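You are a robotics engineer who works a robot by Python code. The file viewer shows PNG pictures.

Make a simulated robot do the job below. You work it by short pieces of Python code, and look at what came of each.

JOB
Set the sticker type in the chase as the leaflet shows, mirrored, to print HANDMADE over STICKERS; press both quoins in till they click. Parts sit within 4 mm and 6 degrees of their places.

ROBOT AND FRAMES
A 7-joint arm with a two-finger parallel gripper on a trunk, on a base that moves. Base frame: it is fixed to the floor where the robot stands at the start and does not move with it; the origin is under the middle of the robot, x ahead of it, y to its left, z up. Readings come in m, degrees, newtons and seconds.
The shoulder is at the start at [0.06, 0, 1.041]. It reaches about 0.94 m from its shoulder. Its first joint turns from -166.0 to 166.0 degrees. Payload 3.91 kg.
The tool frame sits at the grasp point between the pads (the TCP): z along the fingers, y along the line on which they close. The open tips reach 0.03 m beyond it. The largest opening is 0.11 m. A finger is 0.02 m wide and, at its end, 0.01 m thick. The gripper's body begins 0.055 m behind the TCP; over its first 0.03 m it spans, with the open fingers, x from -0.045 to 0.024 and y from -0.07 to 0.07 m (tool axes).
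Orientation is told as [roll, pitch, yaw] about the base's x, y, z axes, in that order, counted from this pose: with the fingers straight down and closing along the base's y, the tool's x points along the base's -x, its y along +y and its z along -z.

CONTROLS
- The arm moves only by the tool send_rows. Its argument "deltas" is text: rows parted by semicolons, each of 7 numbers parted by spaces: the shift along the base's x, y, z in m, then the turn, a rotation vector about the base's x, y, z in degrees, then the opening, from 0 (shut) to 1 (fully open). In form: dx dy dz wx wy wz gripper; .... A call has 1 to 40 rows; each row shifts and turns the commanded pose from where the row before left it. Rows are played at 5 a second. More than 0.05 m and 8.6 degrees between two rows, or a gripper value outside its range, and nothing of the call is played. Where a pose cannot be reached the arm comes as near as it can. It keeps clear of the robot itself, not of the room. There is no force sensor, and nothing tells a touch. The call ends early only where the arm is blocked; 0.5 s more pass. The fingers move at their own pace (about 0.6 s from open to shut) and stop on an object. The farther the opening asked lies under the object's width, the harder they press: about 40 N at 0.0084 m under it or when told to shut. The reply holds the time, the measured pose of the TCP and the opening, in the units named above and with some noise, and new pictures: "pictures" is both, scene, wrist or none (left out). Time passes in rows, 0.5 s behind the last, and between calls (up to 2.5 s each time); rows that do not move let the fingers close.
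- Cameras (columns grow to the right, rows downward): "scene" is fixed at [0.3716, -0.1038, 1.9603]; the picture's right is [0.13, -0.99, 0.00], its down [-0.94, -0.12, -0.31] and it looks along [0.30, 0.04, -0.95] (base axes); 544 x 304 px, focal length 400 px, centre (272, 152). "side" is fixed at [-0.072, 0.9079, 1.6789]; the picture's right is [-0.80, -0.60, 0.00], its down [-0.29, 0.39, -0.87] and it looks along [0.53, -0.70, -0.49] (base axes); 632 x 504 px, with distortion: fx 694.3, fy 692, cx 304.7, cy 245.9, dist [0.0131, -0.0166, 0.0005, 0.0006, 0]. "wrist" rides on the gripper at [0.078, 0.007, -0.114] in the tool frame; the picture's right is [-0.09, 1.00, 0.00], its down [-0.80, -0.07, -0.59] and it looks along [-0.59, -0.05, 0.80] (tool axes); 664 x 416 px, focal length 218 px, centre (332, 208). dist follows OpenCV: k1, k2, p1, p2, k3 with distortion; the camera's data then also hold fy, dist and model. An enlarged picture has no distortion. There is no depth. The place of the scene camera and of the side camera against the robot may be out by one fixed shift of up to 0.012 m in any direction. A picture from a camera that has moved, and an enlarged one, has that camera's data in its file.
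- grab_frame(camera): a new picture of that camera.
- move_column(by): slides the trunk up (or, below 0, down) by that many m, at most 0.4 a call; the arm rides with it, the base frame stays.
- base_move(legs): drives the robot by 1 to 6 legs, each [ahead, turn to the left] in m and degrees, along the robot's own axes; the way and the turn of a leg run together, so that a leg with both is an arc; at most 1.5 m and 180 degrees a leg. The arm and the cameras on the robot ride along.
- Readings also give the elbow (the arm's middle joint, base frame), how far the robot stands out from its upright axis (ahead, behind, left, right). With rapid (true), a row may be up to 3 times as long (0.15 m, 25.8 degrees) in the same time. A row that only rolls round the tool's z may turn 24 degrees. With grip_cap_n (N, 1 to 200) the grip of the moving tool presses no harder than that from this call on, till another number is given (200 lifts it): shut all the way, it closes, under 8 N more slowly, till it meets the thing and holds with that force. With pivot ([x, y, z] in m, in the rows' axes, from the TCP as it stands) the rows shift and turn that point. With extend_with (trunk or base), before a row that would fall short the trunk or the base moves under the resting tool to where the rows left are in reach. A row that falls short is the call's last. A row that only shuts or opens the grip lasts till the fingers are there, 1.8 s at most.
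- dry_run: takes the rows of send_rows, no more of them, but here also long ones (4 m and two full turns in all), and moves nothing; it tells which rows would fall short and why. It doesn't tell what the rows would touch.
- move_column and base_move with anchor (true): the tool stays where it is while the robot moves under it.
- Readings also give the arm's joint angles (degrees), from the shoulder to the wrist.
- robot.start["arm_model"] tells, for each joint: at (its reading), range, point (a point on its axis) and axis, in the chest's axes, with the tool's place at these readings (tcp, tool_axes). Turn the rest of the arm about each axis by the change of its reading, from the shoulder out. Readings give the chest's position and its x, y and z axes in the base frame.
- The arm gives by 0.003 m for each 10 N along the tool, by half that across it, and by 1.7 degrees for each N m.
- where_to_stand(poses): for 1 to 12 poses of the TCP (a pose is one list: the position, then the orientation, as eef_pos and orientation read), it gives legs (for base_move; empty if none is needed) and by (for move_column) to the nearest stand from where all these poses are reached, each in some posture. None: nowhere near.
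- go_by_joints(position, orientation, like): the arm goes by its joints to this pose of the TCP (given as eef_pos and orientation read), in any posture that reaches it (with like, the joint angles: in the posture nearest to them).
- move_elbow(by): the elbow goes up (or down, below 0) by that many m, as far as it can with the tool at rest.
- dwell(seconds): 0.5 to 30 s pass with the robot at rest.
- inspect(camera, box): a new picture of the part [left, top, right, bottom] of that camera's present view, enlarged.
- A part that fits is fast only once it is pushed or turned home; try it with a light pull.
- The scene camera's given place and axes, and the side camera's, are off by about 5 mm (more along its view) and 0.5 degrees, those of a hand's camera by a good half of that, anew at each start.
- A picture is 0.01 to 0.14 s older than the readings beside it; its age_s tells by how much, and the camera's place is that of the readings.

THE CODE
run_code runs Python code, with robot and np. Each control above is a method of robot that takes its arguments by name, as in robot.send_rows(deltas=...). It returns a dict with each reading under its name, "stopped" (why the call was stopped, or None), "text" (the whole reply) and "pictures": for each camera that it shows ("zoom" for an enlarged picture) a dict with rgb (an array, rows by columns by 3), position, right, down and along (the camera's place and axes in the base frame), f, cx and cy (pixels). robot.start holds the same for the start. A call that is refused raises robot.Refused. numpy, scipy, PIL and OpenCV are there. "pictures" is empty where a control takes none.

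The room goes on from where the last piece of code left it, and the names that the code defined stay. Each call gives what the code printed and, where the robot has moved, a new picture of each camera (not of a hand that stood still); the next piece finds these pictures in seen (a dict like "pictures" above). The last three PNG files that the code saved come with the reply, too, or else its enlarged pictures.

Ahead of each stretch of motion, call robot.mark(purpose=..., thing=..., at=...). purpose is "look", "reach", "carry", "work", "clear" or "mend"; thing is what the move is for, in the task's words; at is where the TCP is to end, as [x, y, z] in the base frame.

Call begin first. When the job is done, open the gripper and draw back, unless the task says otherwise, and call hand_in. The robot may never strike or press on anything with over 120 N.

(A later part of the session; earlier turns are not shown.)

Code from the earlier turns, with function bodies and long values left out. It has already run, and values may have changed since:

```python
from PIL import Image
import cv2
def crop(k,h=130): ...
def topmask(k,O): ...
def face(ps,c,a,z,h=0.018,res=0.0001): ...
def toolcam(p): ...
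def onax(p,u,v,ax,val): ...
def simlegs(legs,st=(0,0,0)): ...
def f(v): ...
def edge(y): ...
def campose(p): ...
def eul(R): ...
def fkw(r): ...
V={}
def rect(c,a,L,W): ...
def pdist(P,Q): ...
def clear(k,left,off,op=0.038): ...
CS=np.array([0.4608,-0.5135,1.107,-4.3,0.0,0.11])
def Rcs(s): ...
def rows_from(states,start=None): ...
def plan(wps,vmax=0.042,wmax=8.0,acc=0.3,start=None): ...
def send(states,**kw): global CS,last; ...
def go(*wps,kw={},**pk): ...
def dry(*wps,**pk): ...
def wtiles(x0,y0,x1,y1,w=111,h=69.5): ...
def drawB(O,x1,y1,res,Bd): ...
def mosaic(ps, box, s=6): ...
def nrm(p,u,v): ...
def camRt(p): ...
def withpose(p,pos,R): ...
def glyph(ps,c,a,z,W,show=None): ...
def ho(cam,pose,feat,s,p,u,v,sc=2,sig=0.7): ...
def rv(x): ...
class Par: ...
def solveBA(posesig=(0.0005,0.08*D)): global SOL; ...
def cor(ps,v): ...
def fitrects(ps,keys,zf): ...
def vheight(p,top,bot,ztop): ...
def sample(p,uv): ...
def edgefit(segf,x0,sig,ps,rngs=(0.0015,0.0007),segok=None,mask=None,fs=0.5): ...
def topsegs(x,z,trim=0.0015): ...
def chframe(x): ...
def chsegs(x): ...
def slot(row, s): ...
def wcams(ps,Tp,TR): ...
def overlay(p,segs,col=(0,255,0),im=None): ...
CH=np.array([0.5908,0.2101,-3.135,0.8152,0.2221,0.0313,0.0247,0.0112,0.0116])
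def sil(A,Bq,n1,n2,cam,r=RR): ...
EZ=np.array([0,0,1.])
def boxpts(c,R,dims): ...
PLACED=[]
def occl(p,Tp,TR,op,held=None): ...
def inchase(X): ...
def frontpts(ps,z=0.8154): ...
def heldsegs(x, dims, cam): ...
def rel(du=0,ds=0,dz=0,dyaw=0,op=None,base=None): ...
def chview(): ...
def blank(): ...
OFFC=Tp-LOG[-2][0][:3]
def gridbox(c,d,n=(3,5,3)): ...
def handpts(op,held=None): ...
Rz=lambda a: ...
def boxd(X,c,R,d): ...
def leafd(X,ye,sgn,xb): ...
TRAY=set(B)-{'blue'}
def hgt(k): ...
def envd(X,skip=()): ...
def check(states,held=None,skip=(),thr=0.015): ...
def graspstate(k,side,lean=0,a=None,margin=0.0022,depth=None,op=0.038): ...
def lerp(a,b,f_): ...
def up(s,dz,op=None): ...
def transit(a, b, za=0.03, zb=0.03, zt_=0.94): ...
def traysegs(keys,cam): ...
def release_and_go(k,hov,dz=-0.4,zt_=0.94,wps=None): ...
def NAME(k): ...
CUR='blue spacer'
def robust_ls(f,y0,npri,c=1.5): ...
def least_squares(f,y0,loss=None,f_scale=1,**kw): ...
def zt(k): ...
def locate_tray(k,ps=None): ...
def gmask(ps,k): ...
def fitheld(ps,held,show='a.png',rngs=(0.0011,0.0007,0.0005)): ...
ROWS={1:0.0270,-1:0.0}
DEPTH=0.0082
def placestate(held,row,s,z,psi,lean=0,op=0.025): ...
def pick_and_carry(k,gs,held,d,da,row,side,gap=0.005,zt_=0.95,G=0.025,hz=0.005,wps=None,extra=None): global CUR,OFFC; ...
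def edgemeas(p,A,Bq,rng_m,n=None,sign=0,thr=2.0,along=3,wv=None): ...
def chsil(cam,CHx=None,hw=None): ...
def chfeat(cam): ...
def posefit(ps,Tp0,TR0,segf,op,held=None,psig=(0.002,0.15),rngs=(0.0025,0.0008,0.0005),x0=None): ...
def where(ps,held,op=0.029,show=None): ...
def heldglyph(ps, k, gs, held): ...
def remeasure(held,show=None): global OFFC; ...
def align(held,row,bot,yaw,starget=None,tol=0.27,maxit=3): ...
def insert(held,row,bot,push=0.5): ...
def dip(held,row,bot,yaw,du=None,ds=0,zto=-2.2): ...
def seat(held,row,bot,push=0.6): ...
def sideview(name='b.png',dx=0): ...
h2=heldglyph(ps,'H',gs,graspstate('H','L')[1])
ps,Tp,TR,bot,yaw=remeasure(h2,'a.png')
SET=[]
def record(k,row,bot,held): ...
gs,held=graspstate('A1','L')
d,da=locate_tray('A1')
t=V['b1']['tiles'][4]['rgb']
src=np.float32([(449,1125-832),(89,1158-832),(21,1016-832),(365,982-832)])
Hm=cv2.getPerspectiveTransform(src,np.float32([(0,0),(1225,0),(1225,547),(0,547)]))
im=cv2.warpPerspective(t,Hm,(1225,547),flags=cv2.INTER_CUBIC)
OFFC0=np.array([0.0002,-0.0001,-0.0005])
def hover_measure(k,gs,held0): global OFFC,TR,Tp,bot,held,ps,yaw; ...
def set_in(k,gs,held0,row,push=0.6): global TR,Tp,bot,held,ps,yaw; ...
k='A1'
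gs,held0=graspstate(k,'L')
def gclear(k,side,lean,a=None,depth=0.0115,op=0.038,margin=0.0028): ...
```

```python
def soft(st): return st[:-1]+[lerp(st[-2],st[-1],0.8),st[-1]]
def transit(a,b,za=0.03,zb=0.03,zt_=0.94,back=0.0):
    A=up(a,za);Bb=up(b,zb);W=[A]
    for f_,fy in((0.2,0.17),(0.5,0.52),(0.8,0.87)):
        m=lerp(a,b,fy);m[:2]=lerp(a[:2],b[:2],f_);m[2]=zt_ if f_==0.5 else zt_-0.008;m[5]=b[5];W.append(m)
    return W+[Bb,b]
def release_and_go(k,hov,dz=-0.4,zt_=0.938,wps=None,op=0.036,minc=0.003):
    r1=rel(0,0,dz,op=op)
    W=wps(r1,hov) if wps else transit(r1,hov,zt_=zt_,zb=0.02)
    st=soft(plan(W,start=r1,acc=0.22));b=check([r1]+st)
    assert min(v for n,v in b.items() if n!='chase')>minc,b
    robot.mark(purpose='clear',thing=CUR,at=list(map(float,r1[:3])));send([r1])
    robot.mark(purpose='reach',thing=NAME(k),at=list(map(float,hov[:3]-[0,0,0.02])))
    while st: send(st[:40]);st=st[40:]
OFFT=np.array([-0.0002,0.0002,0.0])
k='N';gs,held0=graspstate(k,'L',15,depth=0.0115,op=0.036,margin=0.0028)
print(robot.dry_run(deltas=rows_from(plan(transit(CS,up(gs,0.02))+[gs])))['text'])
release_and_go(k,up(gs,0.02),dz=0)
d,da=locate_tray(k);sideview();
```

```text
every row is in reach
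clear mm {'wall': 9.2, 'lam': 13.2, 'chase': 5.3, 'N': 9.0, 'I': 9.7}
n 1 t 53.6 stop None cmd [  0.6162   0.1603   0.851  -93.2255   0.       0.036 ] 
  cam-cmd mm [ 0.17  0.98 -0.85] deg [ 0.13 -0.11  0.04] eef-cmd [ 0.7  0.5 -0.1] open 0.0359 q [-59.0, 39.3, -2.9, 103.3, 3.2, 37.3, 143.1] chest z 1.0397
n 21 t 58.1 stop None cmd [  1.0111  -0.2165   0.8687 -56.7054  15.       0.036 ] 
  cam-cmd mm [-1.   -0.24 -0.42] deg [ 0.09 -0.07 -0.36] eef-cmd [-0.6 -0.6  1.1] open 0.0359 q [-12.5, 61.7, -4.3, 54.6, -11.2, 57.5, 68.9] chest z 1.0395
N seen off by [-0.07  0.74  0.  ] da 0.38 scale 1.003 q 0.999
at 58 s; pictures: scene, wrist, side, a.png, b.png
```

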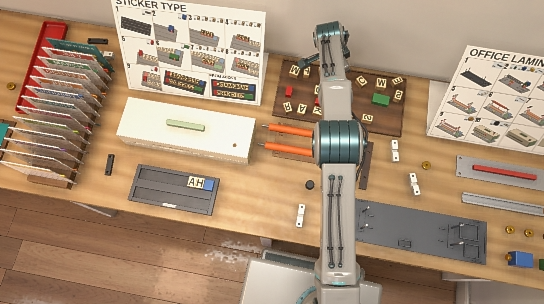

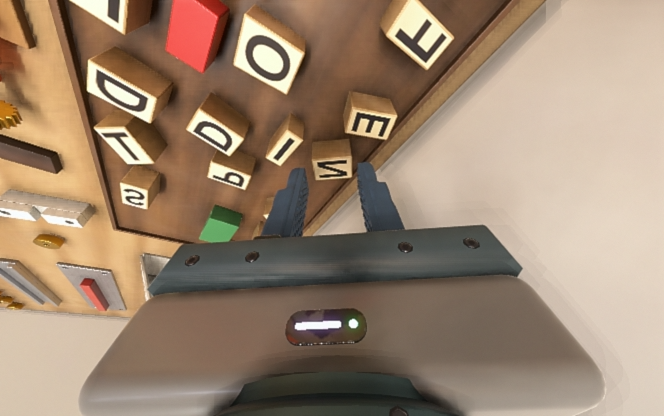

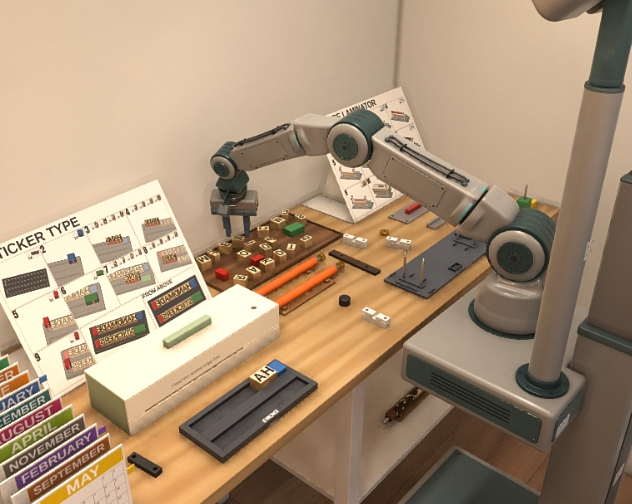

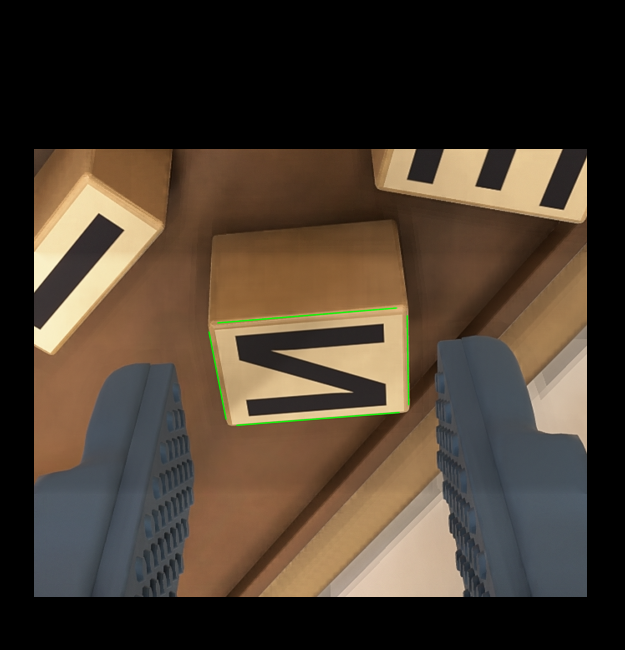

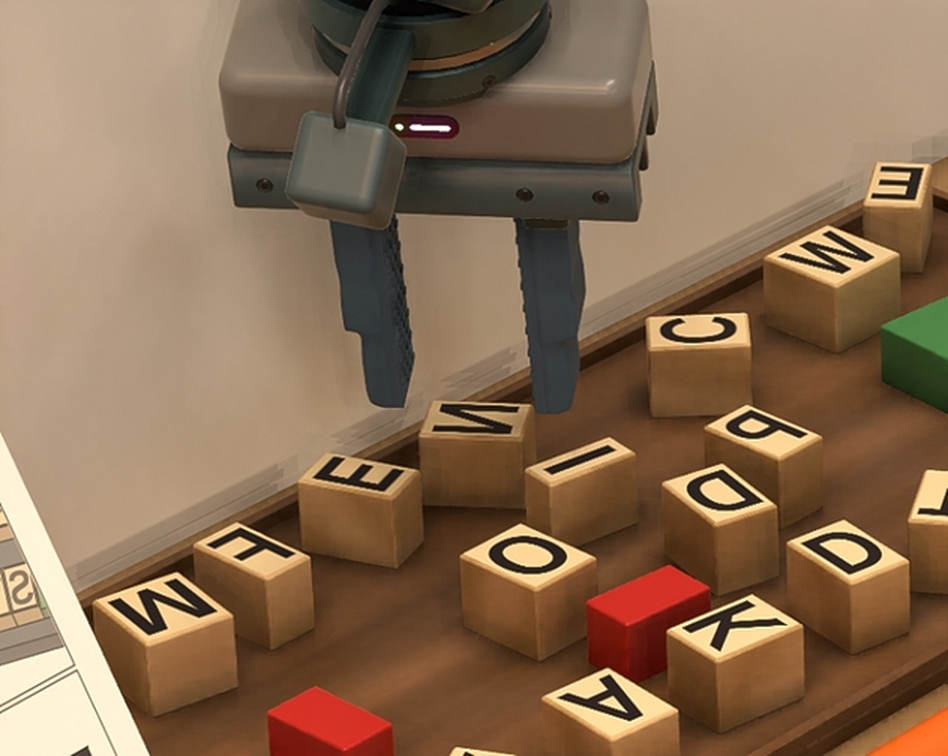

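```python
def pick_and_carry(k,gs,held,d,da,row,side,gap=0.005,zt_=0.95,G=0.025,hz=0.005,wps=None,psi=None,s=None):
    global CUR,OFFC
    CUR=NAME(k);g=gs.copy();g[:3]+=d-OFFT;g[3]+=da
    st=plan([lerp(CS,g,0.5)*[0,0,1,0,0,0]+g*[1,1,0,1,1,1],g],acc=0.12);check(st,skip=(k,),thr=0.008)
    c=g.copy();c[5]=G
    psi=CH[2]+(-90 if side=='L' else 90)-0.1 if psi is None else psi
    t=placestate(held,row,ROWS[row]+gap+held[2][0]/2 if s is None else s,hz,psi,gs[4],G)
    W=wps(c,t) if wps else transit(c,t,za=0.032,zb=0.028,zt_=zt_)
    st2=soft(plan(W,acc=0.2,start=c));keep=CS.copy()
    CS[:]=c;b=check(st2,held,skip=(k,));CS[:]=keep
    assert min(v for n,v in b.items() if n!='chase')>0.0015,b
    txt=robot.dry_run(deltas=rows_from(([c]+st2[1::2]+[st2[-1]])))['text'];assert 'every row' in txt,txt
    robot.mark(purpose='reach',thing=CUR,at=list(map(float,g[:3])));send(st+[g,c,c])
    assert last['opening']>G+0.002,last['opening']
    TRAY.discard(k)
    robot.mark(purpose='carry',thing=CUR,at=list(map(float,t[:3]-[0,0,0.013])))
    while st2: send(st2[:40]);st2=st2[40:]
    OFFC=OFFC0.copy()
pick_and_carry(k,gs,held0,d,da,1,'L');hover_measure(k,gs,held0);sideview();
```

```text
clear mm {'I': 2.8}
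clear mm {'wall': 9.3, 'chase': 5.5, 'I': 6.7, 'E1': 11.7}
n 7 t 59.9 stop None cmd [  1.0113  -0.2159   0.8487 -56.3263  15.       0.025 ] 
  cam-cmd mm [-0.93  2.28 -0.5 ] deg [ 0.08  0.04 -0.21] eef-cmd [-0.1  0.7 -0.1] open 0.0288 q [-12.6, 63.0, -4.4, 55.2, -11.3, 55.5, 69.0] chest z 1.0395
n 22 t 64.5 stop None cmd [  0.6182   0.1957   0.8643 -93.2255  15.       0.025 ] 
  cam-cmd mm [-1.15  2.07  0.98] deg [-0.17 -0.02 -0.09] eef-cmd [-2.1  0.6  2.2] open 0.0288 q [-66.1, 47.5, -6.5, 85.0, -3.1, 60.8, 151.9] chest z 1.0416
in hand shift [-0.96 -0.01  0.26] da 0.51 scale 1.003 1.000 q 0.999
tcp-cmd [-1.22  0.83 -0.04] [-0.13  0.   -0.1 ] {0: (74, 0.0, 0.2), 1: (142, -0.0, 0.0), 4: (10, 1.2, 1.2), 5: (10, -1.0, 1.0), 6: (10, 0.1, 0.2), 7: (10, -0.3, 0.4)} 
  block bottom u,s,z [26.52 87.4   5.48] yaw -0.20 tilt u,v -0.01 0.13
at 65 s; pictures: scene, wrist, side, a.png, b.png
```

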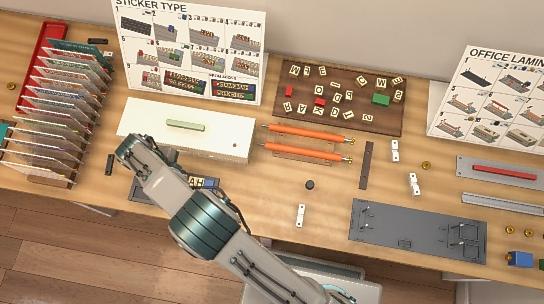

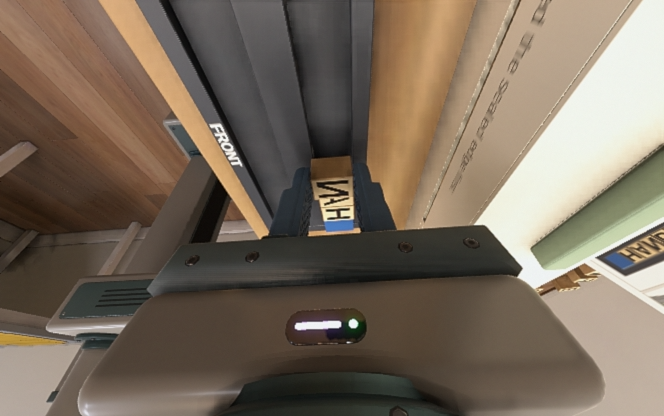

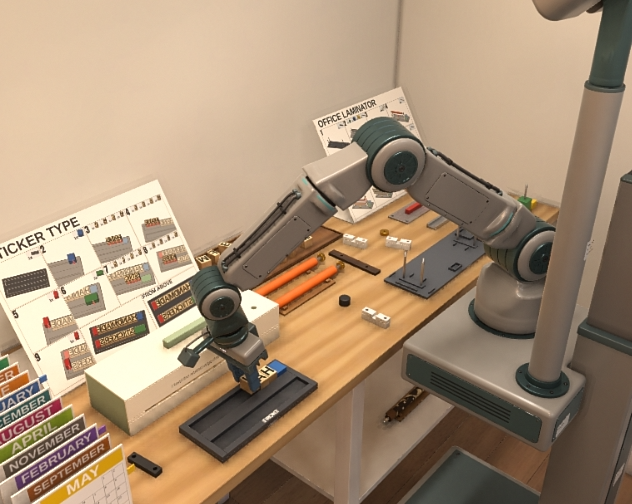

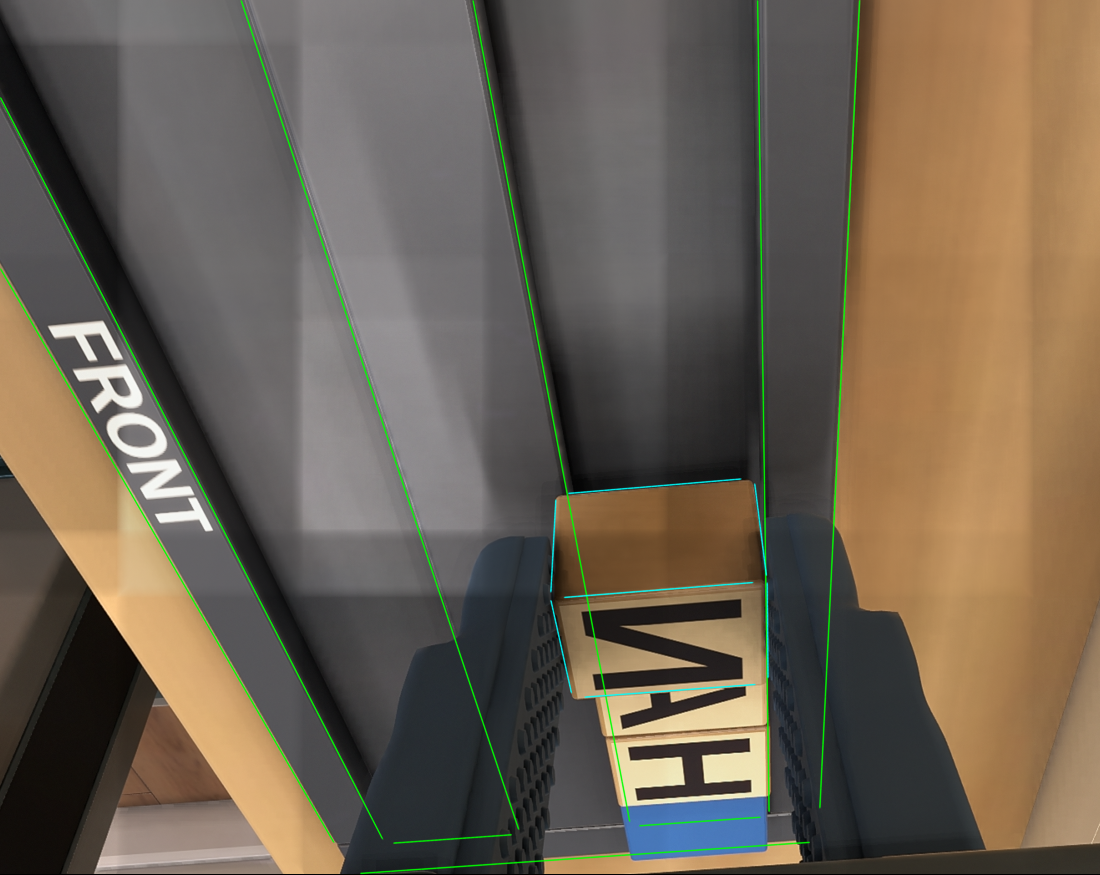

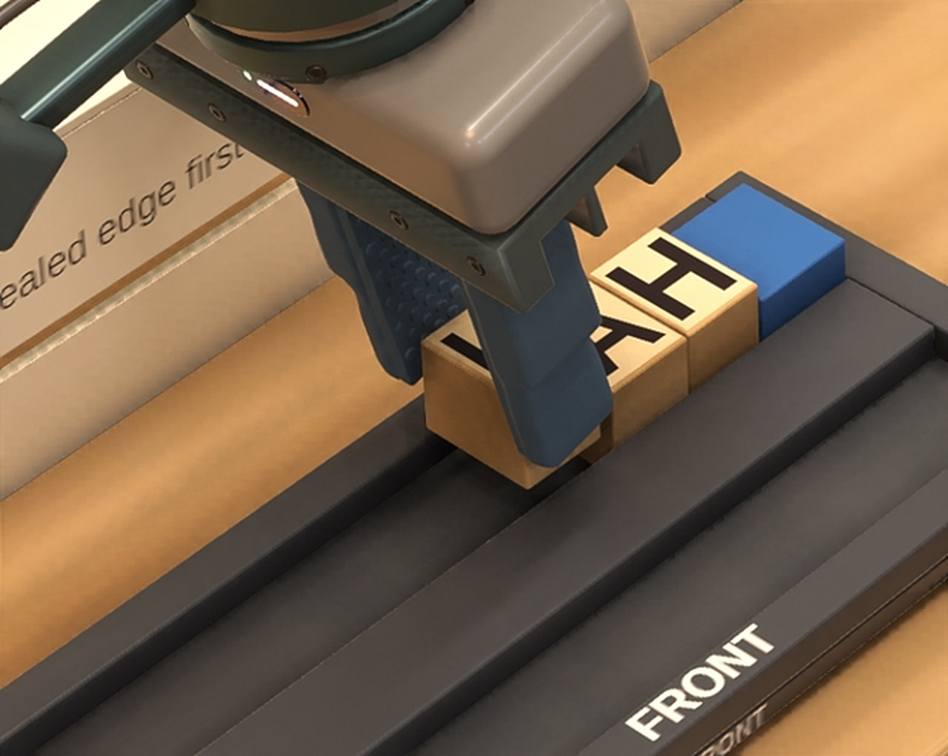

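```python
def set_in(k,gs,held0,row,push=0.6,gain=0.85):
    global held,bot,yaw,ps,Tp,TR
    gap=bot[1]-(ROWS[row]+held[2][0]/2)*1e3
    assert abs(bot[0]-row*28)<3 and gap>1.5 and 1<bot[2]<9,(bot,gap)
    bot,yaw=dip(held,row,bot,yaw,du=(row*28-bot[0])*gain)
    assert bot[2]<-1
    seat(held,row,bot,push)
    ps=chview();held=heldglyph(ps,k,gs,held0);ps,Tp,TR,bot,yaw=remeasure(held,'a.png');sideview()
    print('gap to the row %.2f'%(bot[1]-(ROWS[row]+held[2][0]/2)*1e3))
set_in(k,gs,held0,1)
o,u,v=chframe(CH);im=face(wcams(ps,Tp,TR),(o-u*0.049)[:2],CH[2],CH[3]+0.0002,0.025,0.0001)
for r0,r1 in ((255,280),(225,240)):
    pr=im[r0:r1,:,2].mean(0);g=np.gradient(pr);ga=abs(g);print([(round(111+25-i*0.1,1),int(g[i])) for i in range(1,499) if ga[i]>20 and ga[i]>=ga[i-1] and ga[i]>ga[i+1]])
```

```text
n 3 t 65.3 stop None cmd [  0.6195   0.1956   0.8566 -93.2255  15.       0.025 ] 
  cam-cmd mm [-0.4   0.85  2.4 ] deg [-0.24  0.06 -0.13] eef-cmd [0.1 0.4 3.1] open 0.0288 q [-65.9, 48.2, -6.6, 84.7, -3.1, 60.4, 151.8] chest z 1.0417
tcp-cmd [-0.07  0.08  1.91] [-0.2   0.01 -0.09] {0: (54, 0.0, 0.2), 1: (139, -0.0, 0.0), 4: (7, 0.7, 0.7), 5: (10, -0.9, 0.9), 6: (14, 0.1, 0.1), 7: (20, 0.1, 0.1)} 
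  block bottom u,s,z [28.96 86.66 -0.23] yaw -0.19 tilt u,v -0.00 0.20
on the rail, easing over -1.150000081453068
n 2 t 66.0 stop None cmd [  0.6183   0.1957   0.8566 -93.2255  15.       0.025 ] 
  cam-cmd mm [ 0.69  1.42 -1.27] deg [-0.21  0.01 -0.1 ] eef-cmd [ 0.5  1.9 -1. ] open 0.0288 q [-65.9, 48.5, -6.5, 84.8, -3.0, 60.1, 151.8] chest z 1.0415
tcp-cmd [ 0.58  0.35 -0.99] [-0.22 -0.02 -0.07] {0: (60, -0.0, 0.2), 1: (136, -0.0, 0.0), 4: (7, 0.6, 0.6), 5: (10, -0.9, 0.9), 6: (20, 0.1, 0.1), 7: (20, 0.0, 0.1)} 
  block bottom u,s,z [28.48 86.96 -3.14] yaw -0.17 tilt u,v -0.03 0.22
n 3 t 66.9 stop None cmd [  0.6177   0.1908   0.8521 -93.2255  15.       0.025 ] 
  cam-cmd mm [ 0.24  1.34 -0.03] deg [ 0.02 -0.06  0.04] eef-cmd [0.5 2.  0.8] open 0.0288 q [-65.8, 48.2, -6.6, 86.3, -3.0, 58.6, 151.6] chest z 1.0416
in hand shift [-0.96 -0.01  0.26] da 0.49 scale 1.003 1.000 q 0.999
tcp-cmd [ 0.73  0.72 -1.31] [ 0.02 -0.01 -0.  ] {0: (67, 0.0, 0.2), 1: (124, -0.0, 0.0), 4: (5, 0.6, 0.6), 5: (7, -0.3, 0.3), 6: (16, 0.0, 0.0), 7: (18, 0.1, 0.1)} 
  block bottom u,s,z [28.26 82.6  -7.97] yaw -0.10 tilt u,v -0.01 -0.02
gap to the row -0.04
[(129.0, 46), (127.3, -32), (122.2, 32), (120.5, -33), (114.6, 22), (107.4, -20), (106.1, 35), (104.6, -41), (99.7, -34), (96.6, 54), (94.8, -41)]
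[(129.0, 46), (127.3, -38), (122.2, 32), (120.5, -40), (117.6, 30), (115.6, -35), (114.6, 31), (112.8, -24), (109.1, 24), (107.4, -30), (106.1, 35), (101.3, 38), (99.5, -30), (96.6, 47), (94.8, -38)]
at 67 s; pictures: scene, wrist, side, a.png, b.png
```

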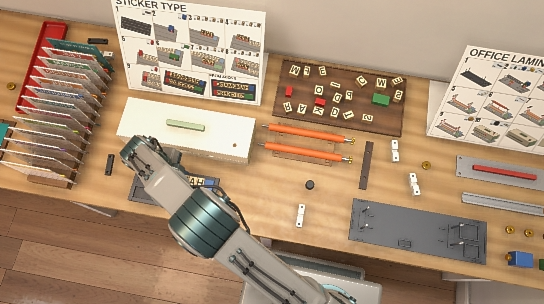

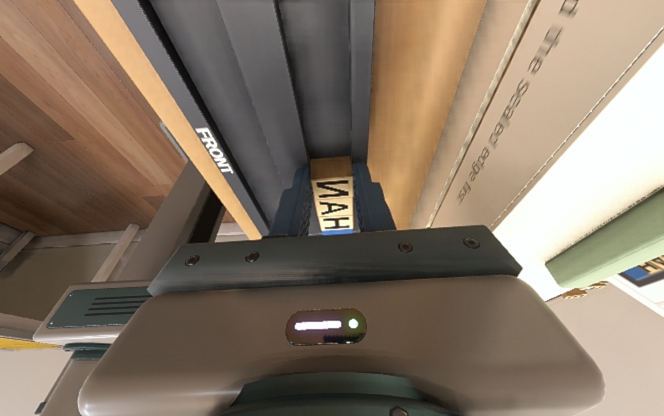

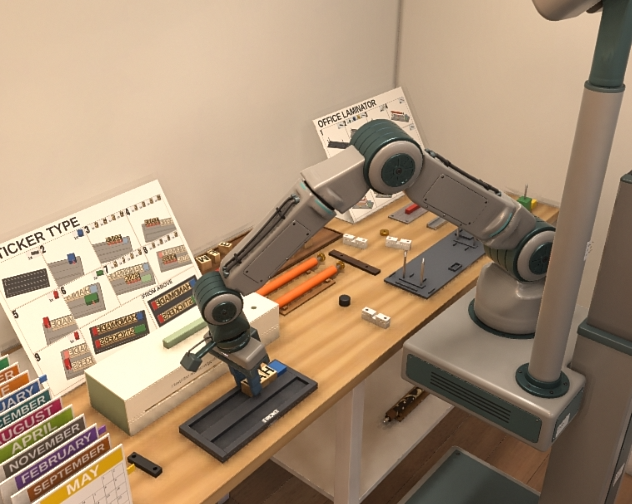

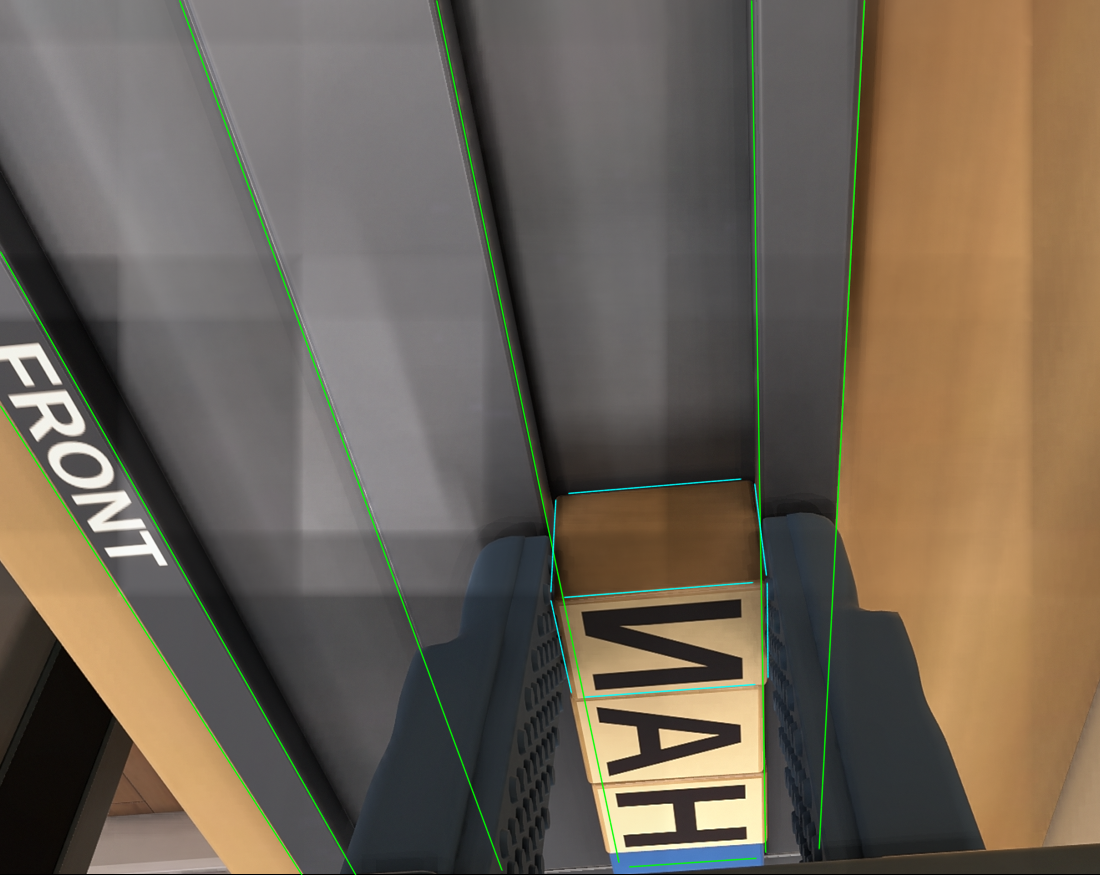

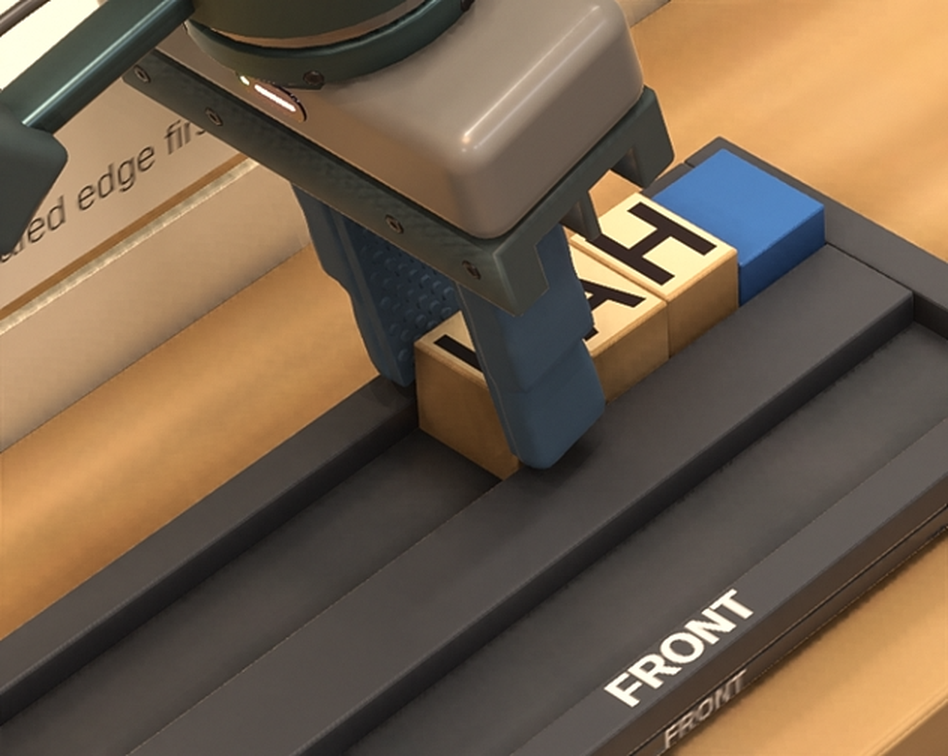

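```python
FRS=[(0.1061,-0.0515,-0.047,-1),(0.0997,-0.0515,-0.047,1),(0.0966,-0.0522,-0.0475,-1),(0.0948,-0.0522,-0.0475,1),(0.1290,-0.052,-0.046,-1),(0.1222,-0.052,-0.046,-1)]
def chfeat(cam):
    o,u,v=chframe(CH);S=chsil(cam)
    for s,u0,u1,sg in FRS: S.append((o+v*(s-0.111)+u*u0+EZ*0.0002,o+v*(s-0.111)+u*u1+EZ*0.0002,(np.ones(3)/2,sg*v)))
    return S
OFFC0=np.array([0.0002,0.0003,-0.0006])
record('N',1,bot,held)
k='D1';gs,held0=graspstate(k,'L',0,op=0.036,margin=0.0022)
release_and_go(k,up(gs,0.02),dz=0)
d,da=locate_tray(k)
```

```text
row 1 ends at 93.34
clear mm {'chase': 4.9, 'D2': 10.6, 'D1': 10.0, 'I': 10.6, 'P': 13.8}
n 1 t 67.5 stop None cmd [  0.6177   0.1908   0.8521 -93.2255  15.       0.036 ] 
  cam-cmd mm [-0.67 -1.17 -0.28] deg [ 0.14 -0.16  0.05] eef-cmd [0.8 0.2 0.7] open 0.036 q [-65.7, 47.9, -6.6, 86.7, -3.1, 58.2, 151.5] chest z 1.0416
n 20 t 71.7 stop None cmd [   0.9339   -0.2314    0.8681 -108.8283    0.        0.036 ] 
  cam-cmd mm [-1.11  0.22  0.89] deg [-0.11  0.12  0.04] eef-cmd [-1.  -0.3  0.4] open 0.036 q [-11.2, 52.3, -9.5, 73.2, 9.0, 55.1, 104.7] chest z 1.0408
D1 seen off by [1.01 0.84 0.  ] da -0.29 scale 1.000 q 0.999
at 72 s; pictures: scene, wrist, side, a.png
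```

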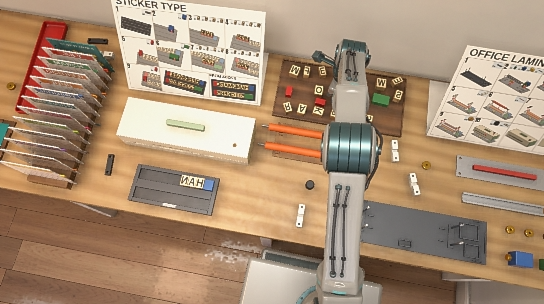

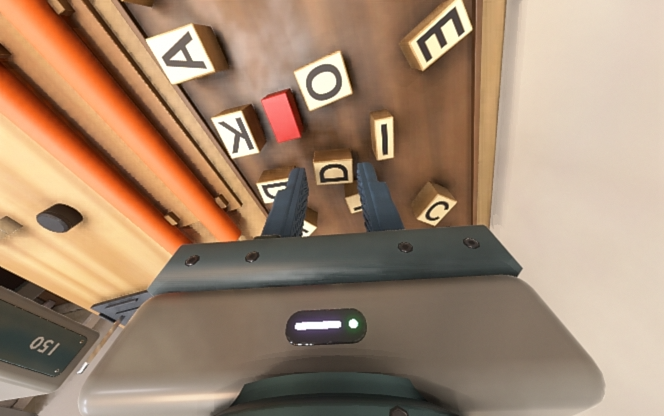

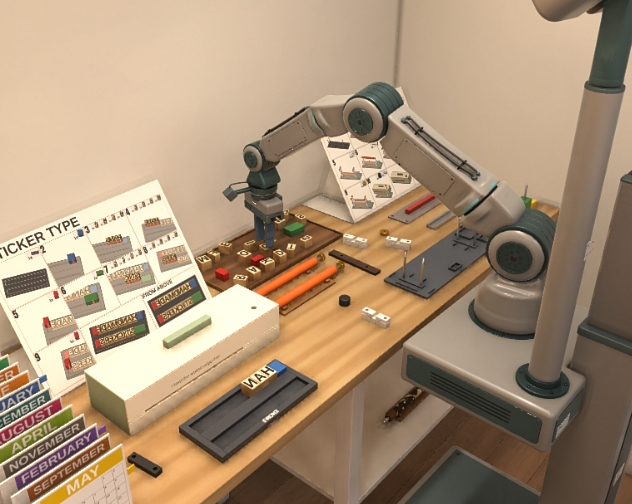

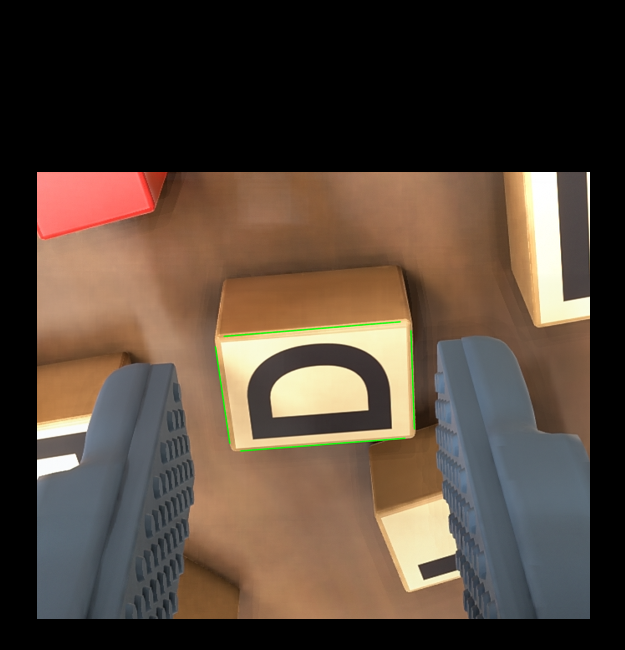

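```python
pick_and_carry(k,gs,held0,d*0.6,da*0.6,1,'L');hover_measure(k,gs,held0);set_in(k,gs,held0,1,gain=0.55)
```

```text
clear mm {'D2': 5.3, 'I': 4.0}
clear mm {'chase': 5.6, 'D2': 10.8, 'I': 9.5, 'P': 11.8}
n 7 t 73.5 stop None cmd [   0.9347   -0.2311    0.8481 -109.0015    0.        0.025 ] 
  cam-cmd mm [-0.35  0.58  0.62] deg [-0.18  0.02 -0.32] eef-cmd [-0.4  0.   0.7] open 0.029 q [-11.2, 54.1, -9.5, 73.3, 9.4, 53.4, 104.9] chest z 1.0408
n 22 t 78.2 stop None cmd [  0.6189   0.2087   0.8638 -93.2255   0.       0.025 ] 
  cam-cmd mm [-0.43  0.71 -0.62] deg [ 0.09  0.02 -0.14] eef-cmd [ 1.3 -0.5  0.2] open 0.029 q [-60.8, 42.5, -1.8, 93.8, 2.0, 43.7, 147.0] chest z 1.0411
in hand shift [ 0.46 -0.08  0.  ] da 0.05 scale 1.002 0.996 q 0.999
tcp-cmd [ 0.04 -0.48 -1.08] [ 0.07 -0.05 -0.  ] {0: (53, 0.1, 0.2), 1: (141, -0.0, 0.0), 4: (10, 0.4, 0.4), 5: (10, -0.7, 0.7), 6: (10, -0.3, 0.3), 7: (10, -0.2, 0.2), 8: (10, -0.2, 0.3), 9: (10, 1.1, 1.1)} 
  block bottom u,s,z [ 27.92 108.28   4.52] yaw -0.10 tilt u,v -0.05 -0.08
n 3 t 79.2 stop None cmd [  0.619    0.2087   0.8571 -93.2255   0.       0.025 ] 
  cam-cmd mm [ 0.73  1.8  -1.  ] deg [ 0.04  0.19 -0.11] eef-cmd [ 0.8  0.8 -0.1] open 0.029 q [-60.9, 43.2, -1.8, 93.7, 2.1, 43.0, 147.0] chest z 1.0411
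tcp-cmd [ 0.1   0.14 -0.99] [ 0.06 -0.05 -0.01] {0: (52, 0.0, 0.2), 1: (129, -0.0, 0.0), 4: (10, 0.5, 0.5), 5: (10, -0.7, 0.7), 6: (10, -0.2, 0.2), 7: (10, -0.2, 0.2), 8: (9, -0.4, 0.4), 9: (10, 1.1, 1.1)} 
  block bottom u,s,z [ 27.98 108.91  -2.11] yaw -0.11 tilt u,v -0.05 -0.06
n 3 t 80.1 stop None cmd [  0.6187   0.2027   0.8516 -93.2255   0.       0.025 ] 
  cam-cmd mm [-0.6   0.42 -0.33] deg [ 0.19  0.05 -0.05] eef-cmd [0.1 0.2 0.5] open 0.029 q [-60.5, 43.2, -1.8, 95.0, 2.2, 41.6, 146.5] chest z 1.0411
in hand shift [ 0.46 -0.09  0.  ] da 0.04 scale 1.002 0.996 q 0.999
tcp-cmd [-0.17  0.33 -1.45] [ 0.14 -0.06 -0.  ] {0: (48, 0.0, 0.2), 1: (116, -0.0, 0.0), 4: (10, 0.6, 0.6), 5: (10, -0.8, 0.8), 6: (10, -0.2, 0.2), 7: (10, -0.2, 0.2), 8: (5, -0.3, 0.3), 9: (8, 0.5, 0.5)} 
  block bottom u,s,z [ 27.73 103.2   -8.06] yaw -0.10 tilt u,v -0.05 -0.15
gap to the row -0.36
at 80 s; pictures: scene, wrist, side, a.png, b.png
```

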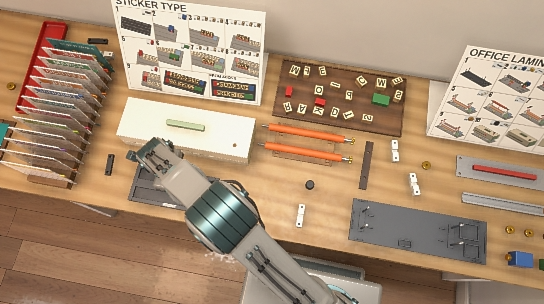

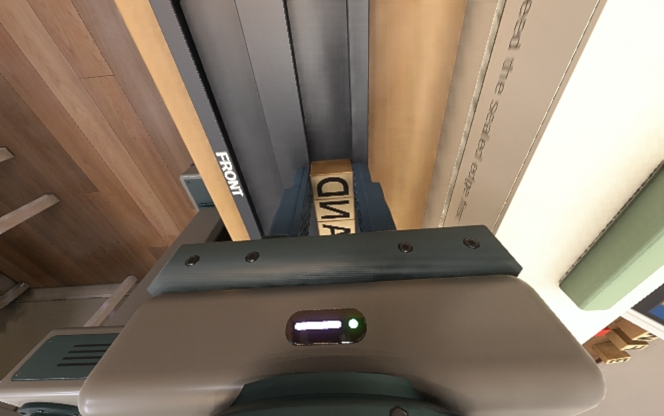

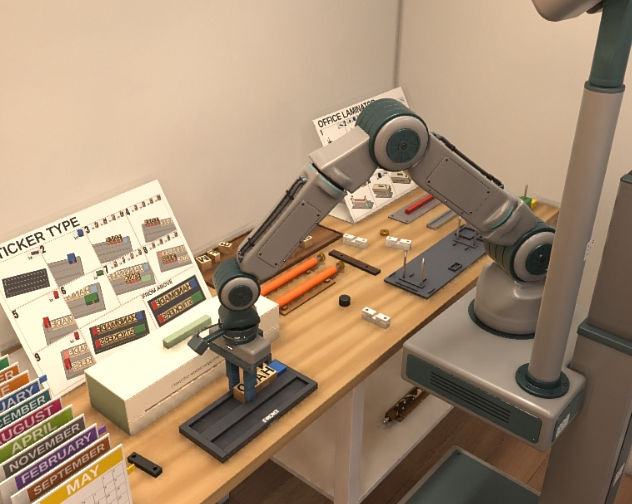

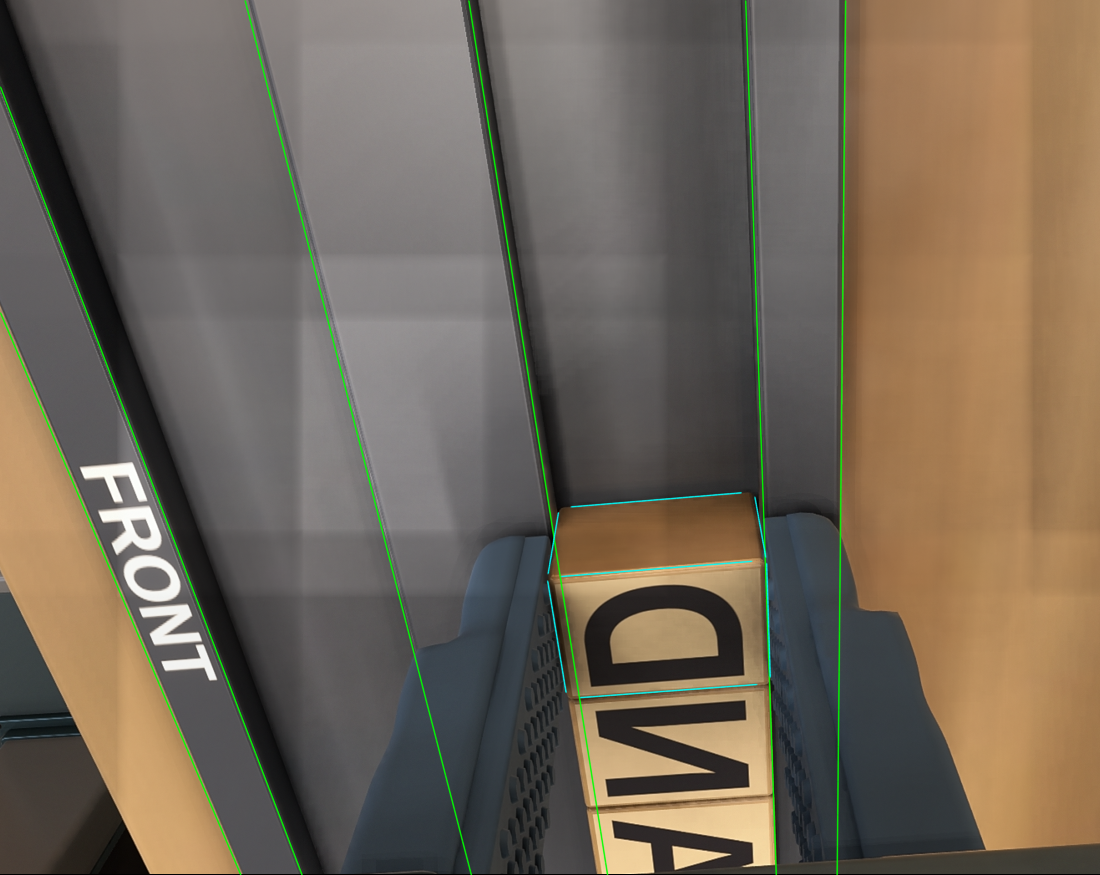

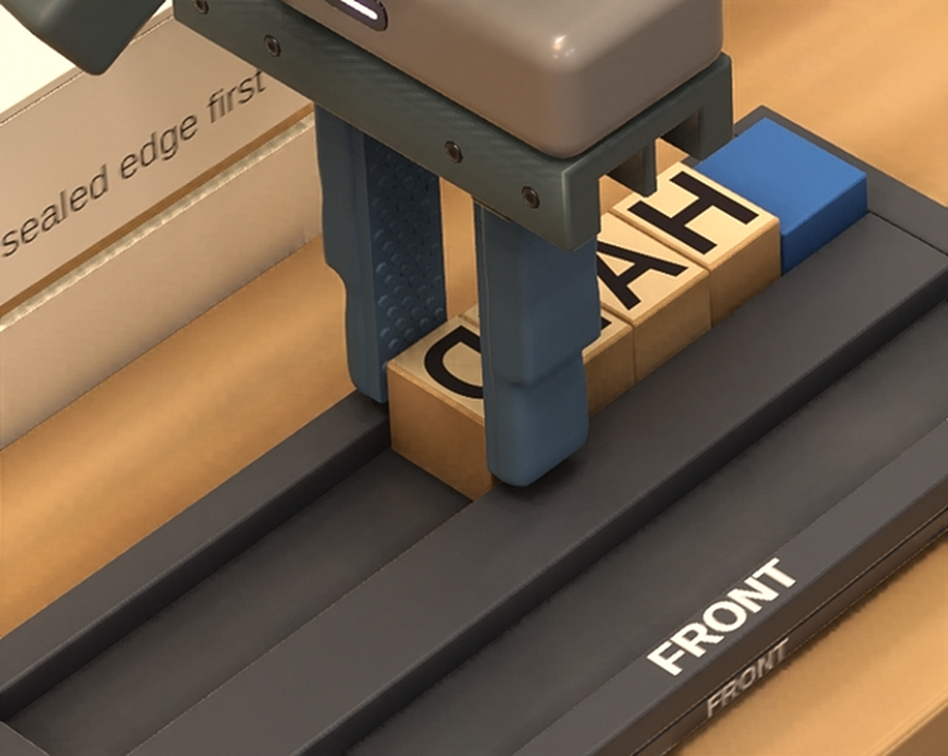

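```python
record('D1',1,bot,held)
OFFC0=np.array([0.0002,0.0001,-0.0009])
k='M';gs,held0=graspstate(k,'L',12,depth=0.0112,margin=0.0028)
release_and_go(k,up(gs,0.02),dz=0)
d,da=locate_tray(k);sideview();
```

```text
row 1 ends at 113.41
clear mm {'wall': 10.0, 'lam': 13.2, 'handle': 5.2, 'chase': 5.9, 'M': 9.7}
n 1 t 80.6 stop None cmd [  0.6187   0.2027   0.8516 -93.2255   0.       0.036 ] 
  cam-cmd mm [-0.64  0.44 -0.82] deg [-0.11  0.14 -0.09] eef-cmd [ 0.7  1.2 -0.7] open 0.036 q [-60.6, 43.3, -2.0, 94.9, 2.1, 42.0, 146.7] chest z 1.0411
n 29 t 86.8 stop None cmd [ 1.0099 -0.0998  0.8688 74.8601 12.      0.038 ] 
  cam-cmd mm [ 0.99 -0.47 -1.7 ] deg [ 0.02 -0.03 -0.11] eef-cmd [-0.4  0.4  0.8] open 0.0376 q [-0.3, 70.2, 37.2, 44.9, -26.0, 66.2, -56.1] chest z 1.0406
M seen off by [ 0.87 -0.15 -0.  ] da 0.10 scale 1.008 q 0.999
at 87 s; pictures: scene, wrist, side, a.png, b.png
```

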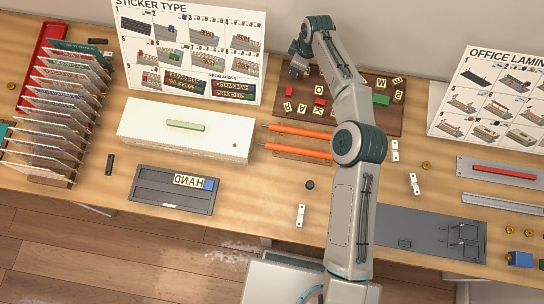

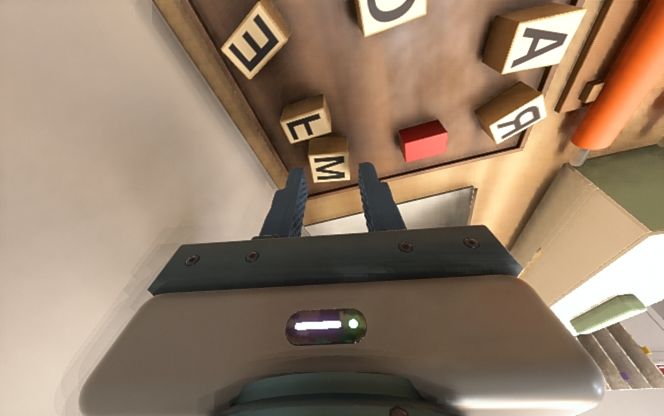

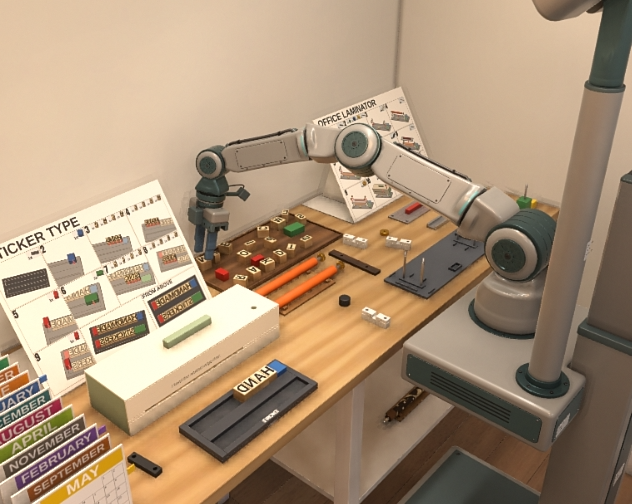

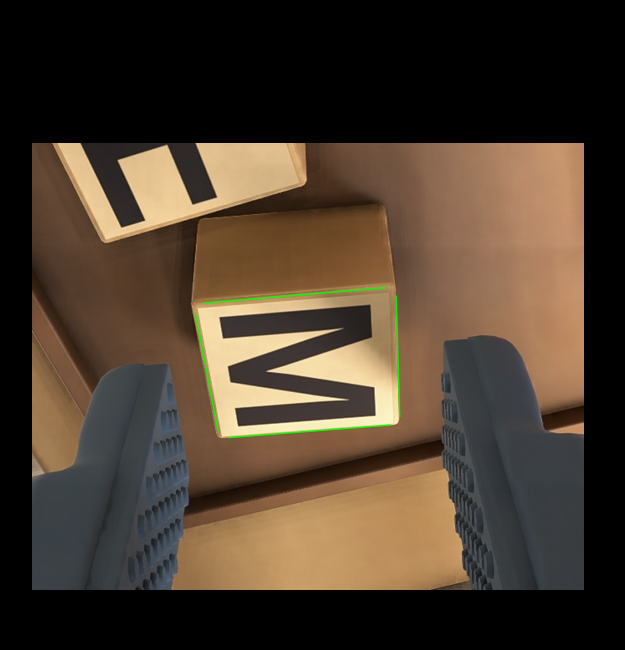

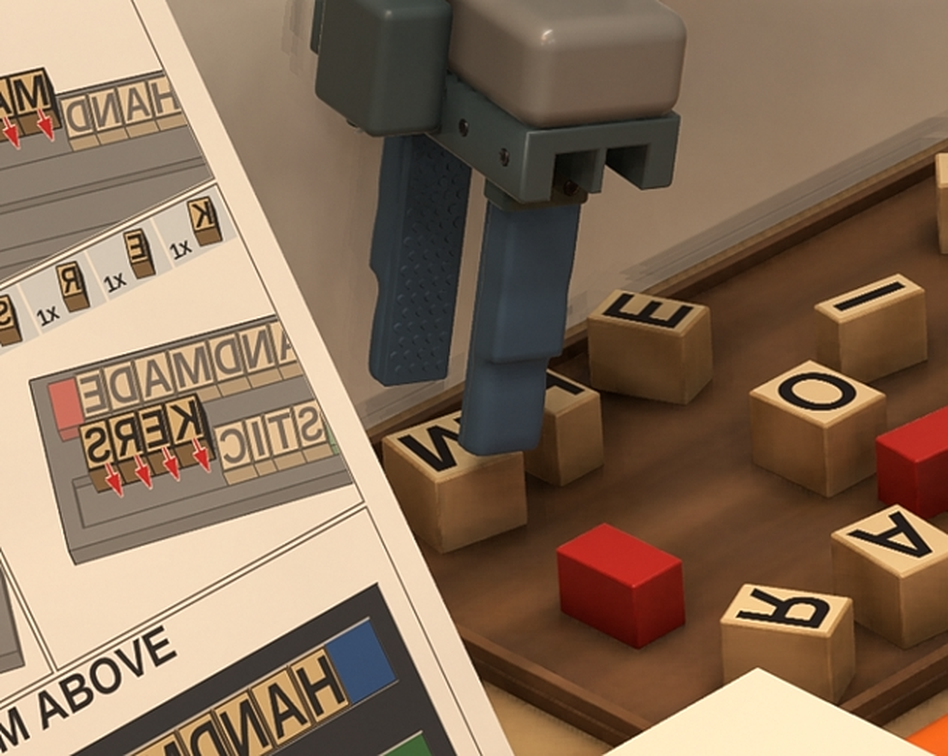

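```python
transit0=transit
def lamclear(a,W,held):
    best=9
    for s in plan(W,start=a,vmax=0.015,wmax=4):
        X=s[:3]+handpts(s[5],held)@Rcs(s).T
        best=min(best,boxd(X,(0.767,0.192,0.84),Rz(-3.1),(0.122,0.39,0.08)).min(),boxd(X,(0.765,0.192,0.885),Rz(-3.1),(0.025,0.125,0.026)).min())
    return best
def transit(a,b,za=0.03,zb=0.03,zt_=0.94):
    hd=(np.array([0,0,0.031]),np.eye(3),np.array([0.03,0.03,0.024])) if a[5]<0.028 else None
    for z in np.arange(0.93,1.0,0.005):
        W=transit0(a,b,za,zb,z)
        if lamclear(a,W,hd)>0.015: break
    return W
pick_and_carry(k,gs,held0,d*0.6,da*0.6,1,'L');hover_measure(k,gs,held0);set_in(k,gs,held0,1,gain=0.55)
```

```text
clear mm {}
clear mm {'wall': 9.2, 'leaf': 13.4, 'chase': 5.9, 'F': 12.1}
n 7 t 88.6 stop None cmd [ 1.0106 -0.1001  0.8488 74.9212 12.      0.025 ] 
  cam-cmd mm [0.27 1.06 0.17] deg [ 0.07 -0.03 -0.23] eef-cmd [-0.4  0.2  1.6] open 0.0291 q [-0.4, 71.8, 36.7, 44.6, -26.2, 64.8, -56.4] chest z 1.0406
n 30 t 94.9 stop None cmd [  0.6204   0.2363   0.8648 -93.2255  12.       0.025 ] 
  cam-cmd mm [-0.33  0.5  -0.34] deg [-0.05  0.06 -0.04] eef-cmd [-0.8  1.9  0.1] open 0.0291 q [-65.0, 50.6, -3.2, 77.7, -3.6, 62.2, 153.6] chest z 1.0401
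in hand shift [ 0.19  0.3  -0.04] da 0.37 scale 0.997 0.990 q 0.999
tcp-cmd [ 0.54  0.18 -1.37] [ 0.02 -0.02 -0.01] {0: (51, -0.0, 0.1), 1: (144, 0.0, 0.0), 4: (10, 0.5, 0.5), 5: (10, -0.5, 0.5), 6: (10, -0.0, 0.1), 7: (10, -0.1, 0.1), 8: (20, -0.3, 0.3), 9: (10, 0.5, 0.5)} 
  block bottom u,s,z [ 28.35 132.08   4.52] yaw -0.11 tilt u,v -0.02 -0.02
n 3 t 95.8 stop None cmd [  0.6203   0.2363   0.8581 -93.2255  12.       0.025 ] 
  cam-cmd mm [-0.38  0.93  0.24] deg [-0.09 -0.01 -0.02] eef-cmd [1.1 1.1 1.4] open 0.0291 q [-65.0, 51.1, -3.2, 77.9, -3.6, 61.6, 153.6] chest z 1.0401
tcp-cmd [ 0.77 -0.29 -0.48] [ 0.01 -0.01  0.02] {0: (55, 0.1, 0.2), 1: (141, -0.0, 0.0), 4: (10, 0.4, 0.4), 5: (10, -0.5, 0.5), 6: (10, -0.1, 0.1), 7: (10, -0.2, 0.2), 8: (20, -0.3, 0.3), 9: (10, 0.6, 0.6)} 
  block bottom u,s,z [ 28.41 131.61  -1.31] yaw -0.08 tilt u,v -0.01 -0.01
n 3 t 96.8 stop None cmd [  0.6197   0.2309   0.8518 -93.2255  12.       0.025 ] 
  cam-cmd mm [0.16 1.79 0.54] deg [ 0.24 -0.1  -0.01] eef-cmd [-0.5  0.3  0.5] open 0.0291 q [-64.8, 50.9, -3.3, 79.5, -3.5, 59.9, 153.5] chest z 1.0401
in hand shift [ 0.19  0.3  -0.04] da 0.36 scale 0.997 0.991 q 0.999
tcp-cmd [ 0.57  0.37 -0.69] [ 0.23 -0.05  0.03] {0: (73, 0.0, 0.2), 1: (122, -0.0, 0.0), 4: (10, 0.5, 0.5), 5: (10, -0.7, 0.7), 6: (10, -0.1, 0.1), 7: (10, -0.3, 0.3), 8: (14, -0.2, 0.2), 9: (10, 0.7, 0.7)} 
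  block bottom u,s,z [ 27.91 126.99  -7.83] yaw -0.07 tilt u,v -0.04 -0.23
gap to the row 0.22
at 97 s; pictures: scene, wrist, side, a.png, b.png
```

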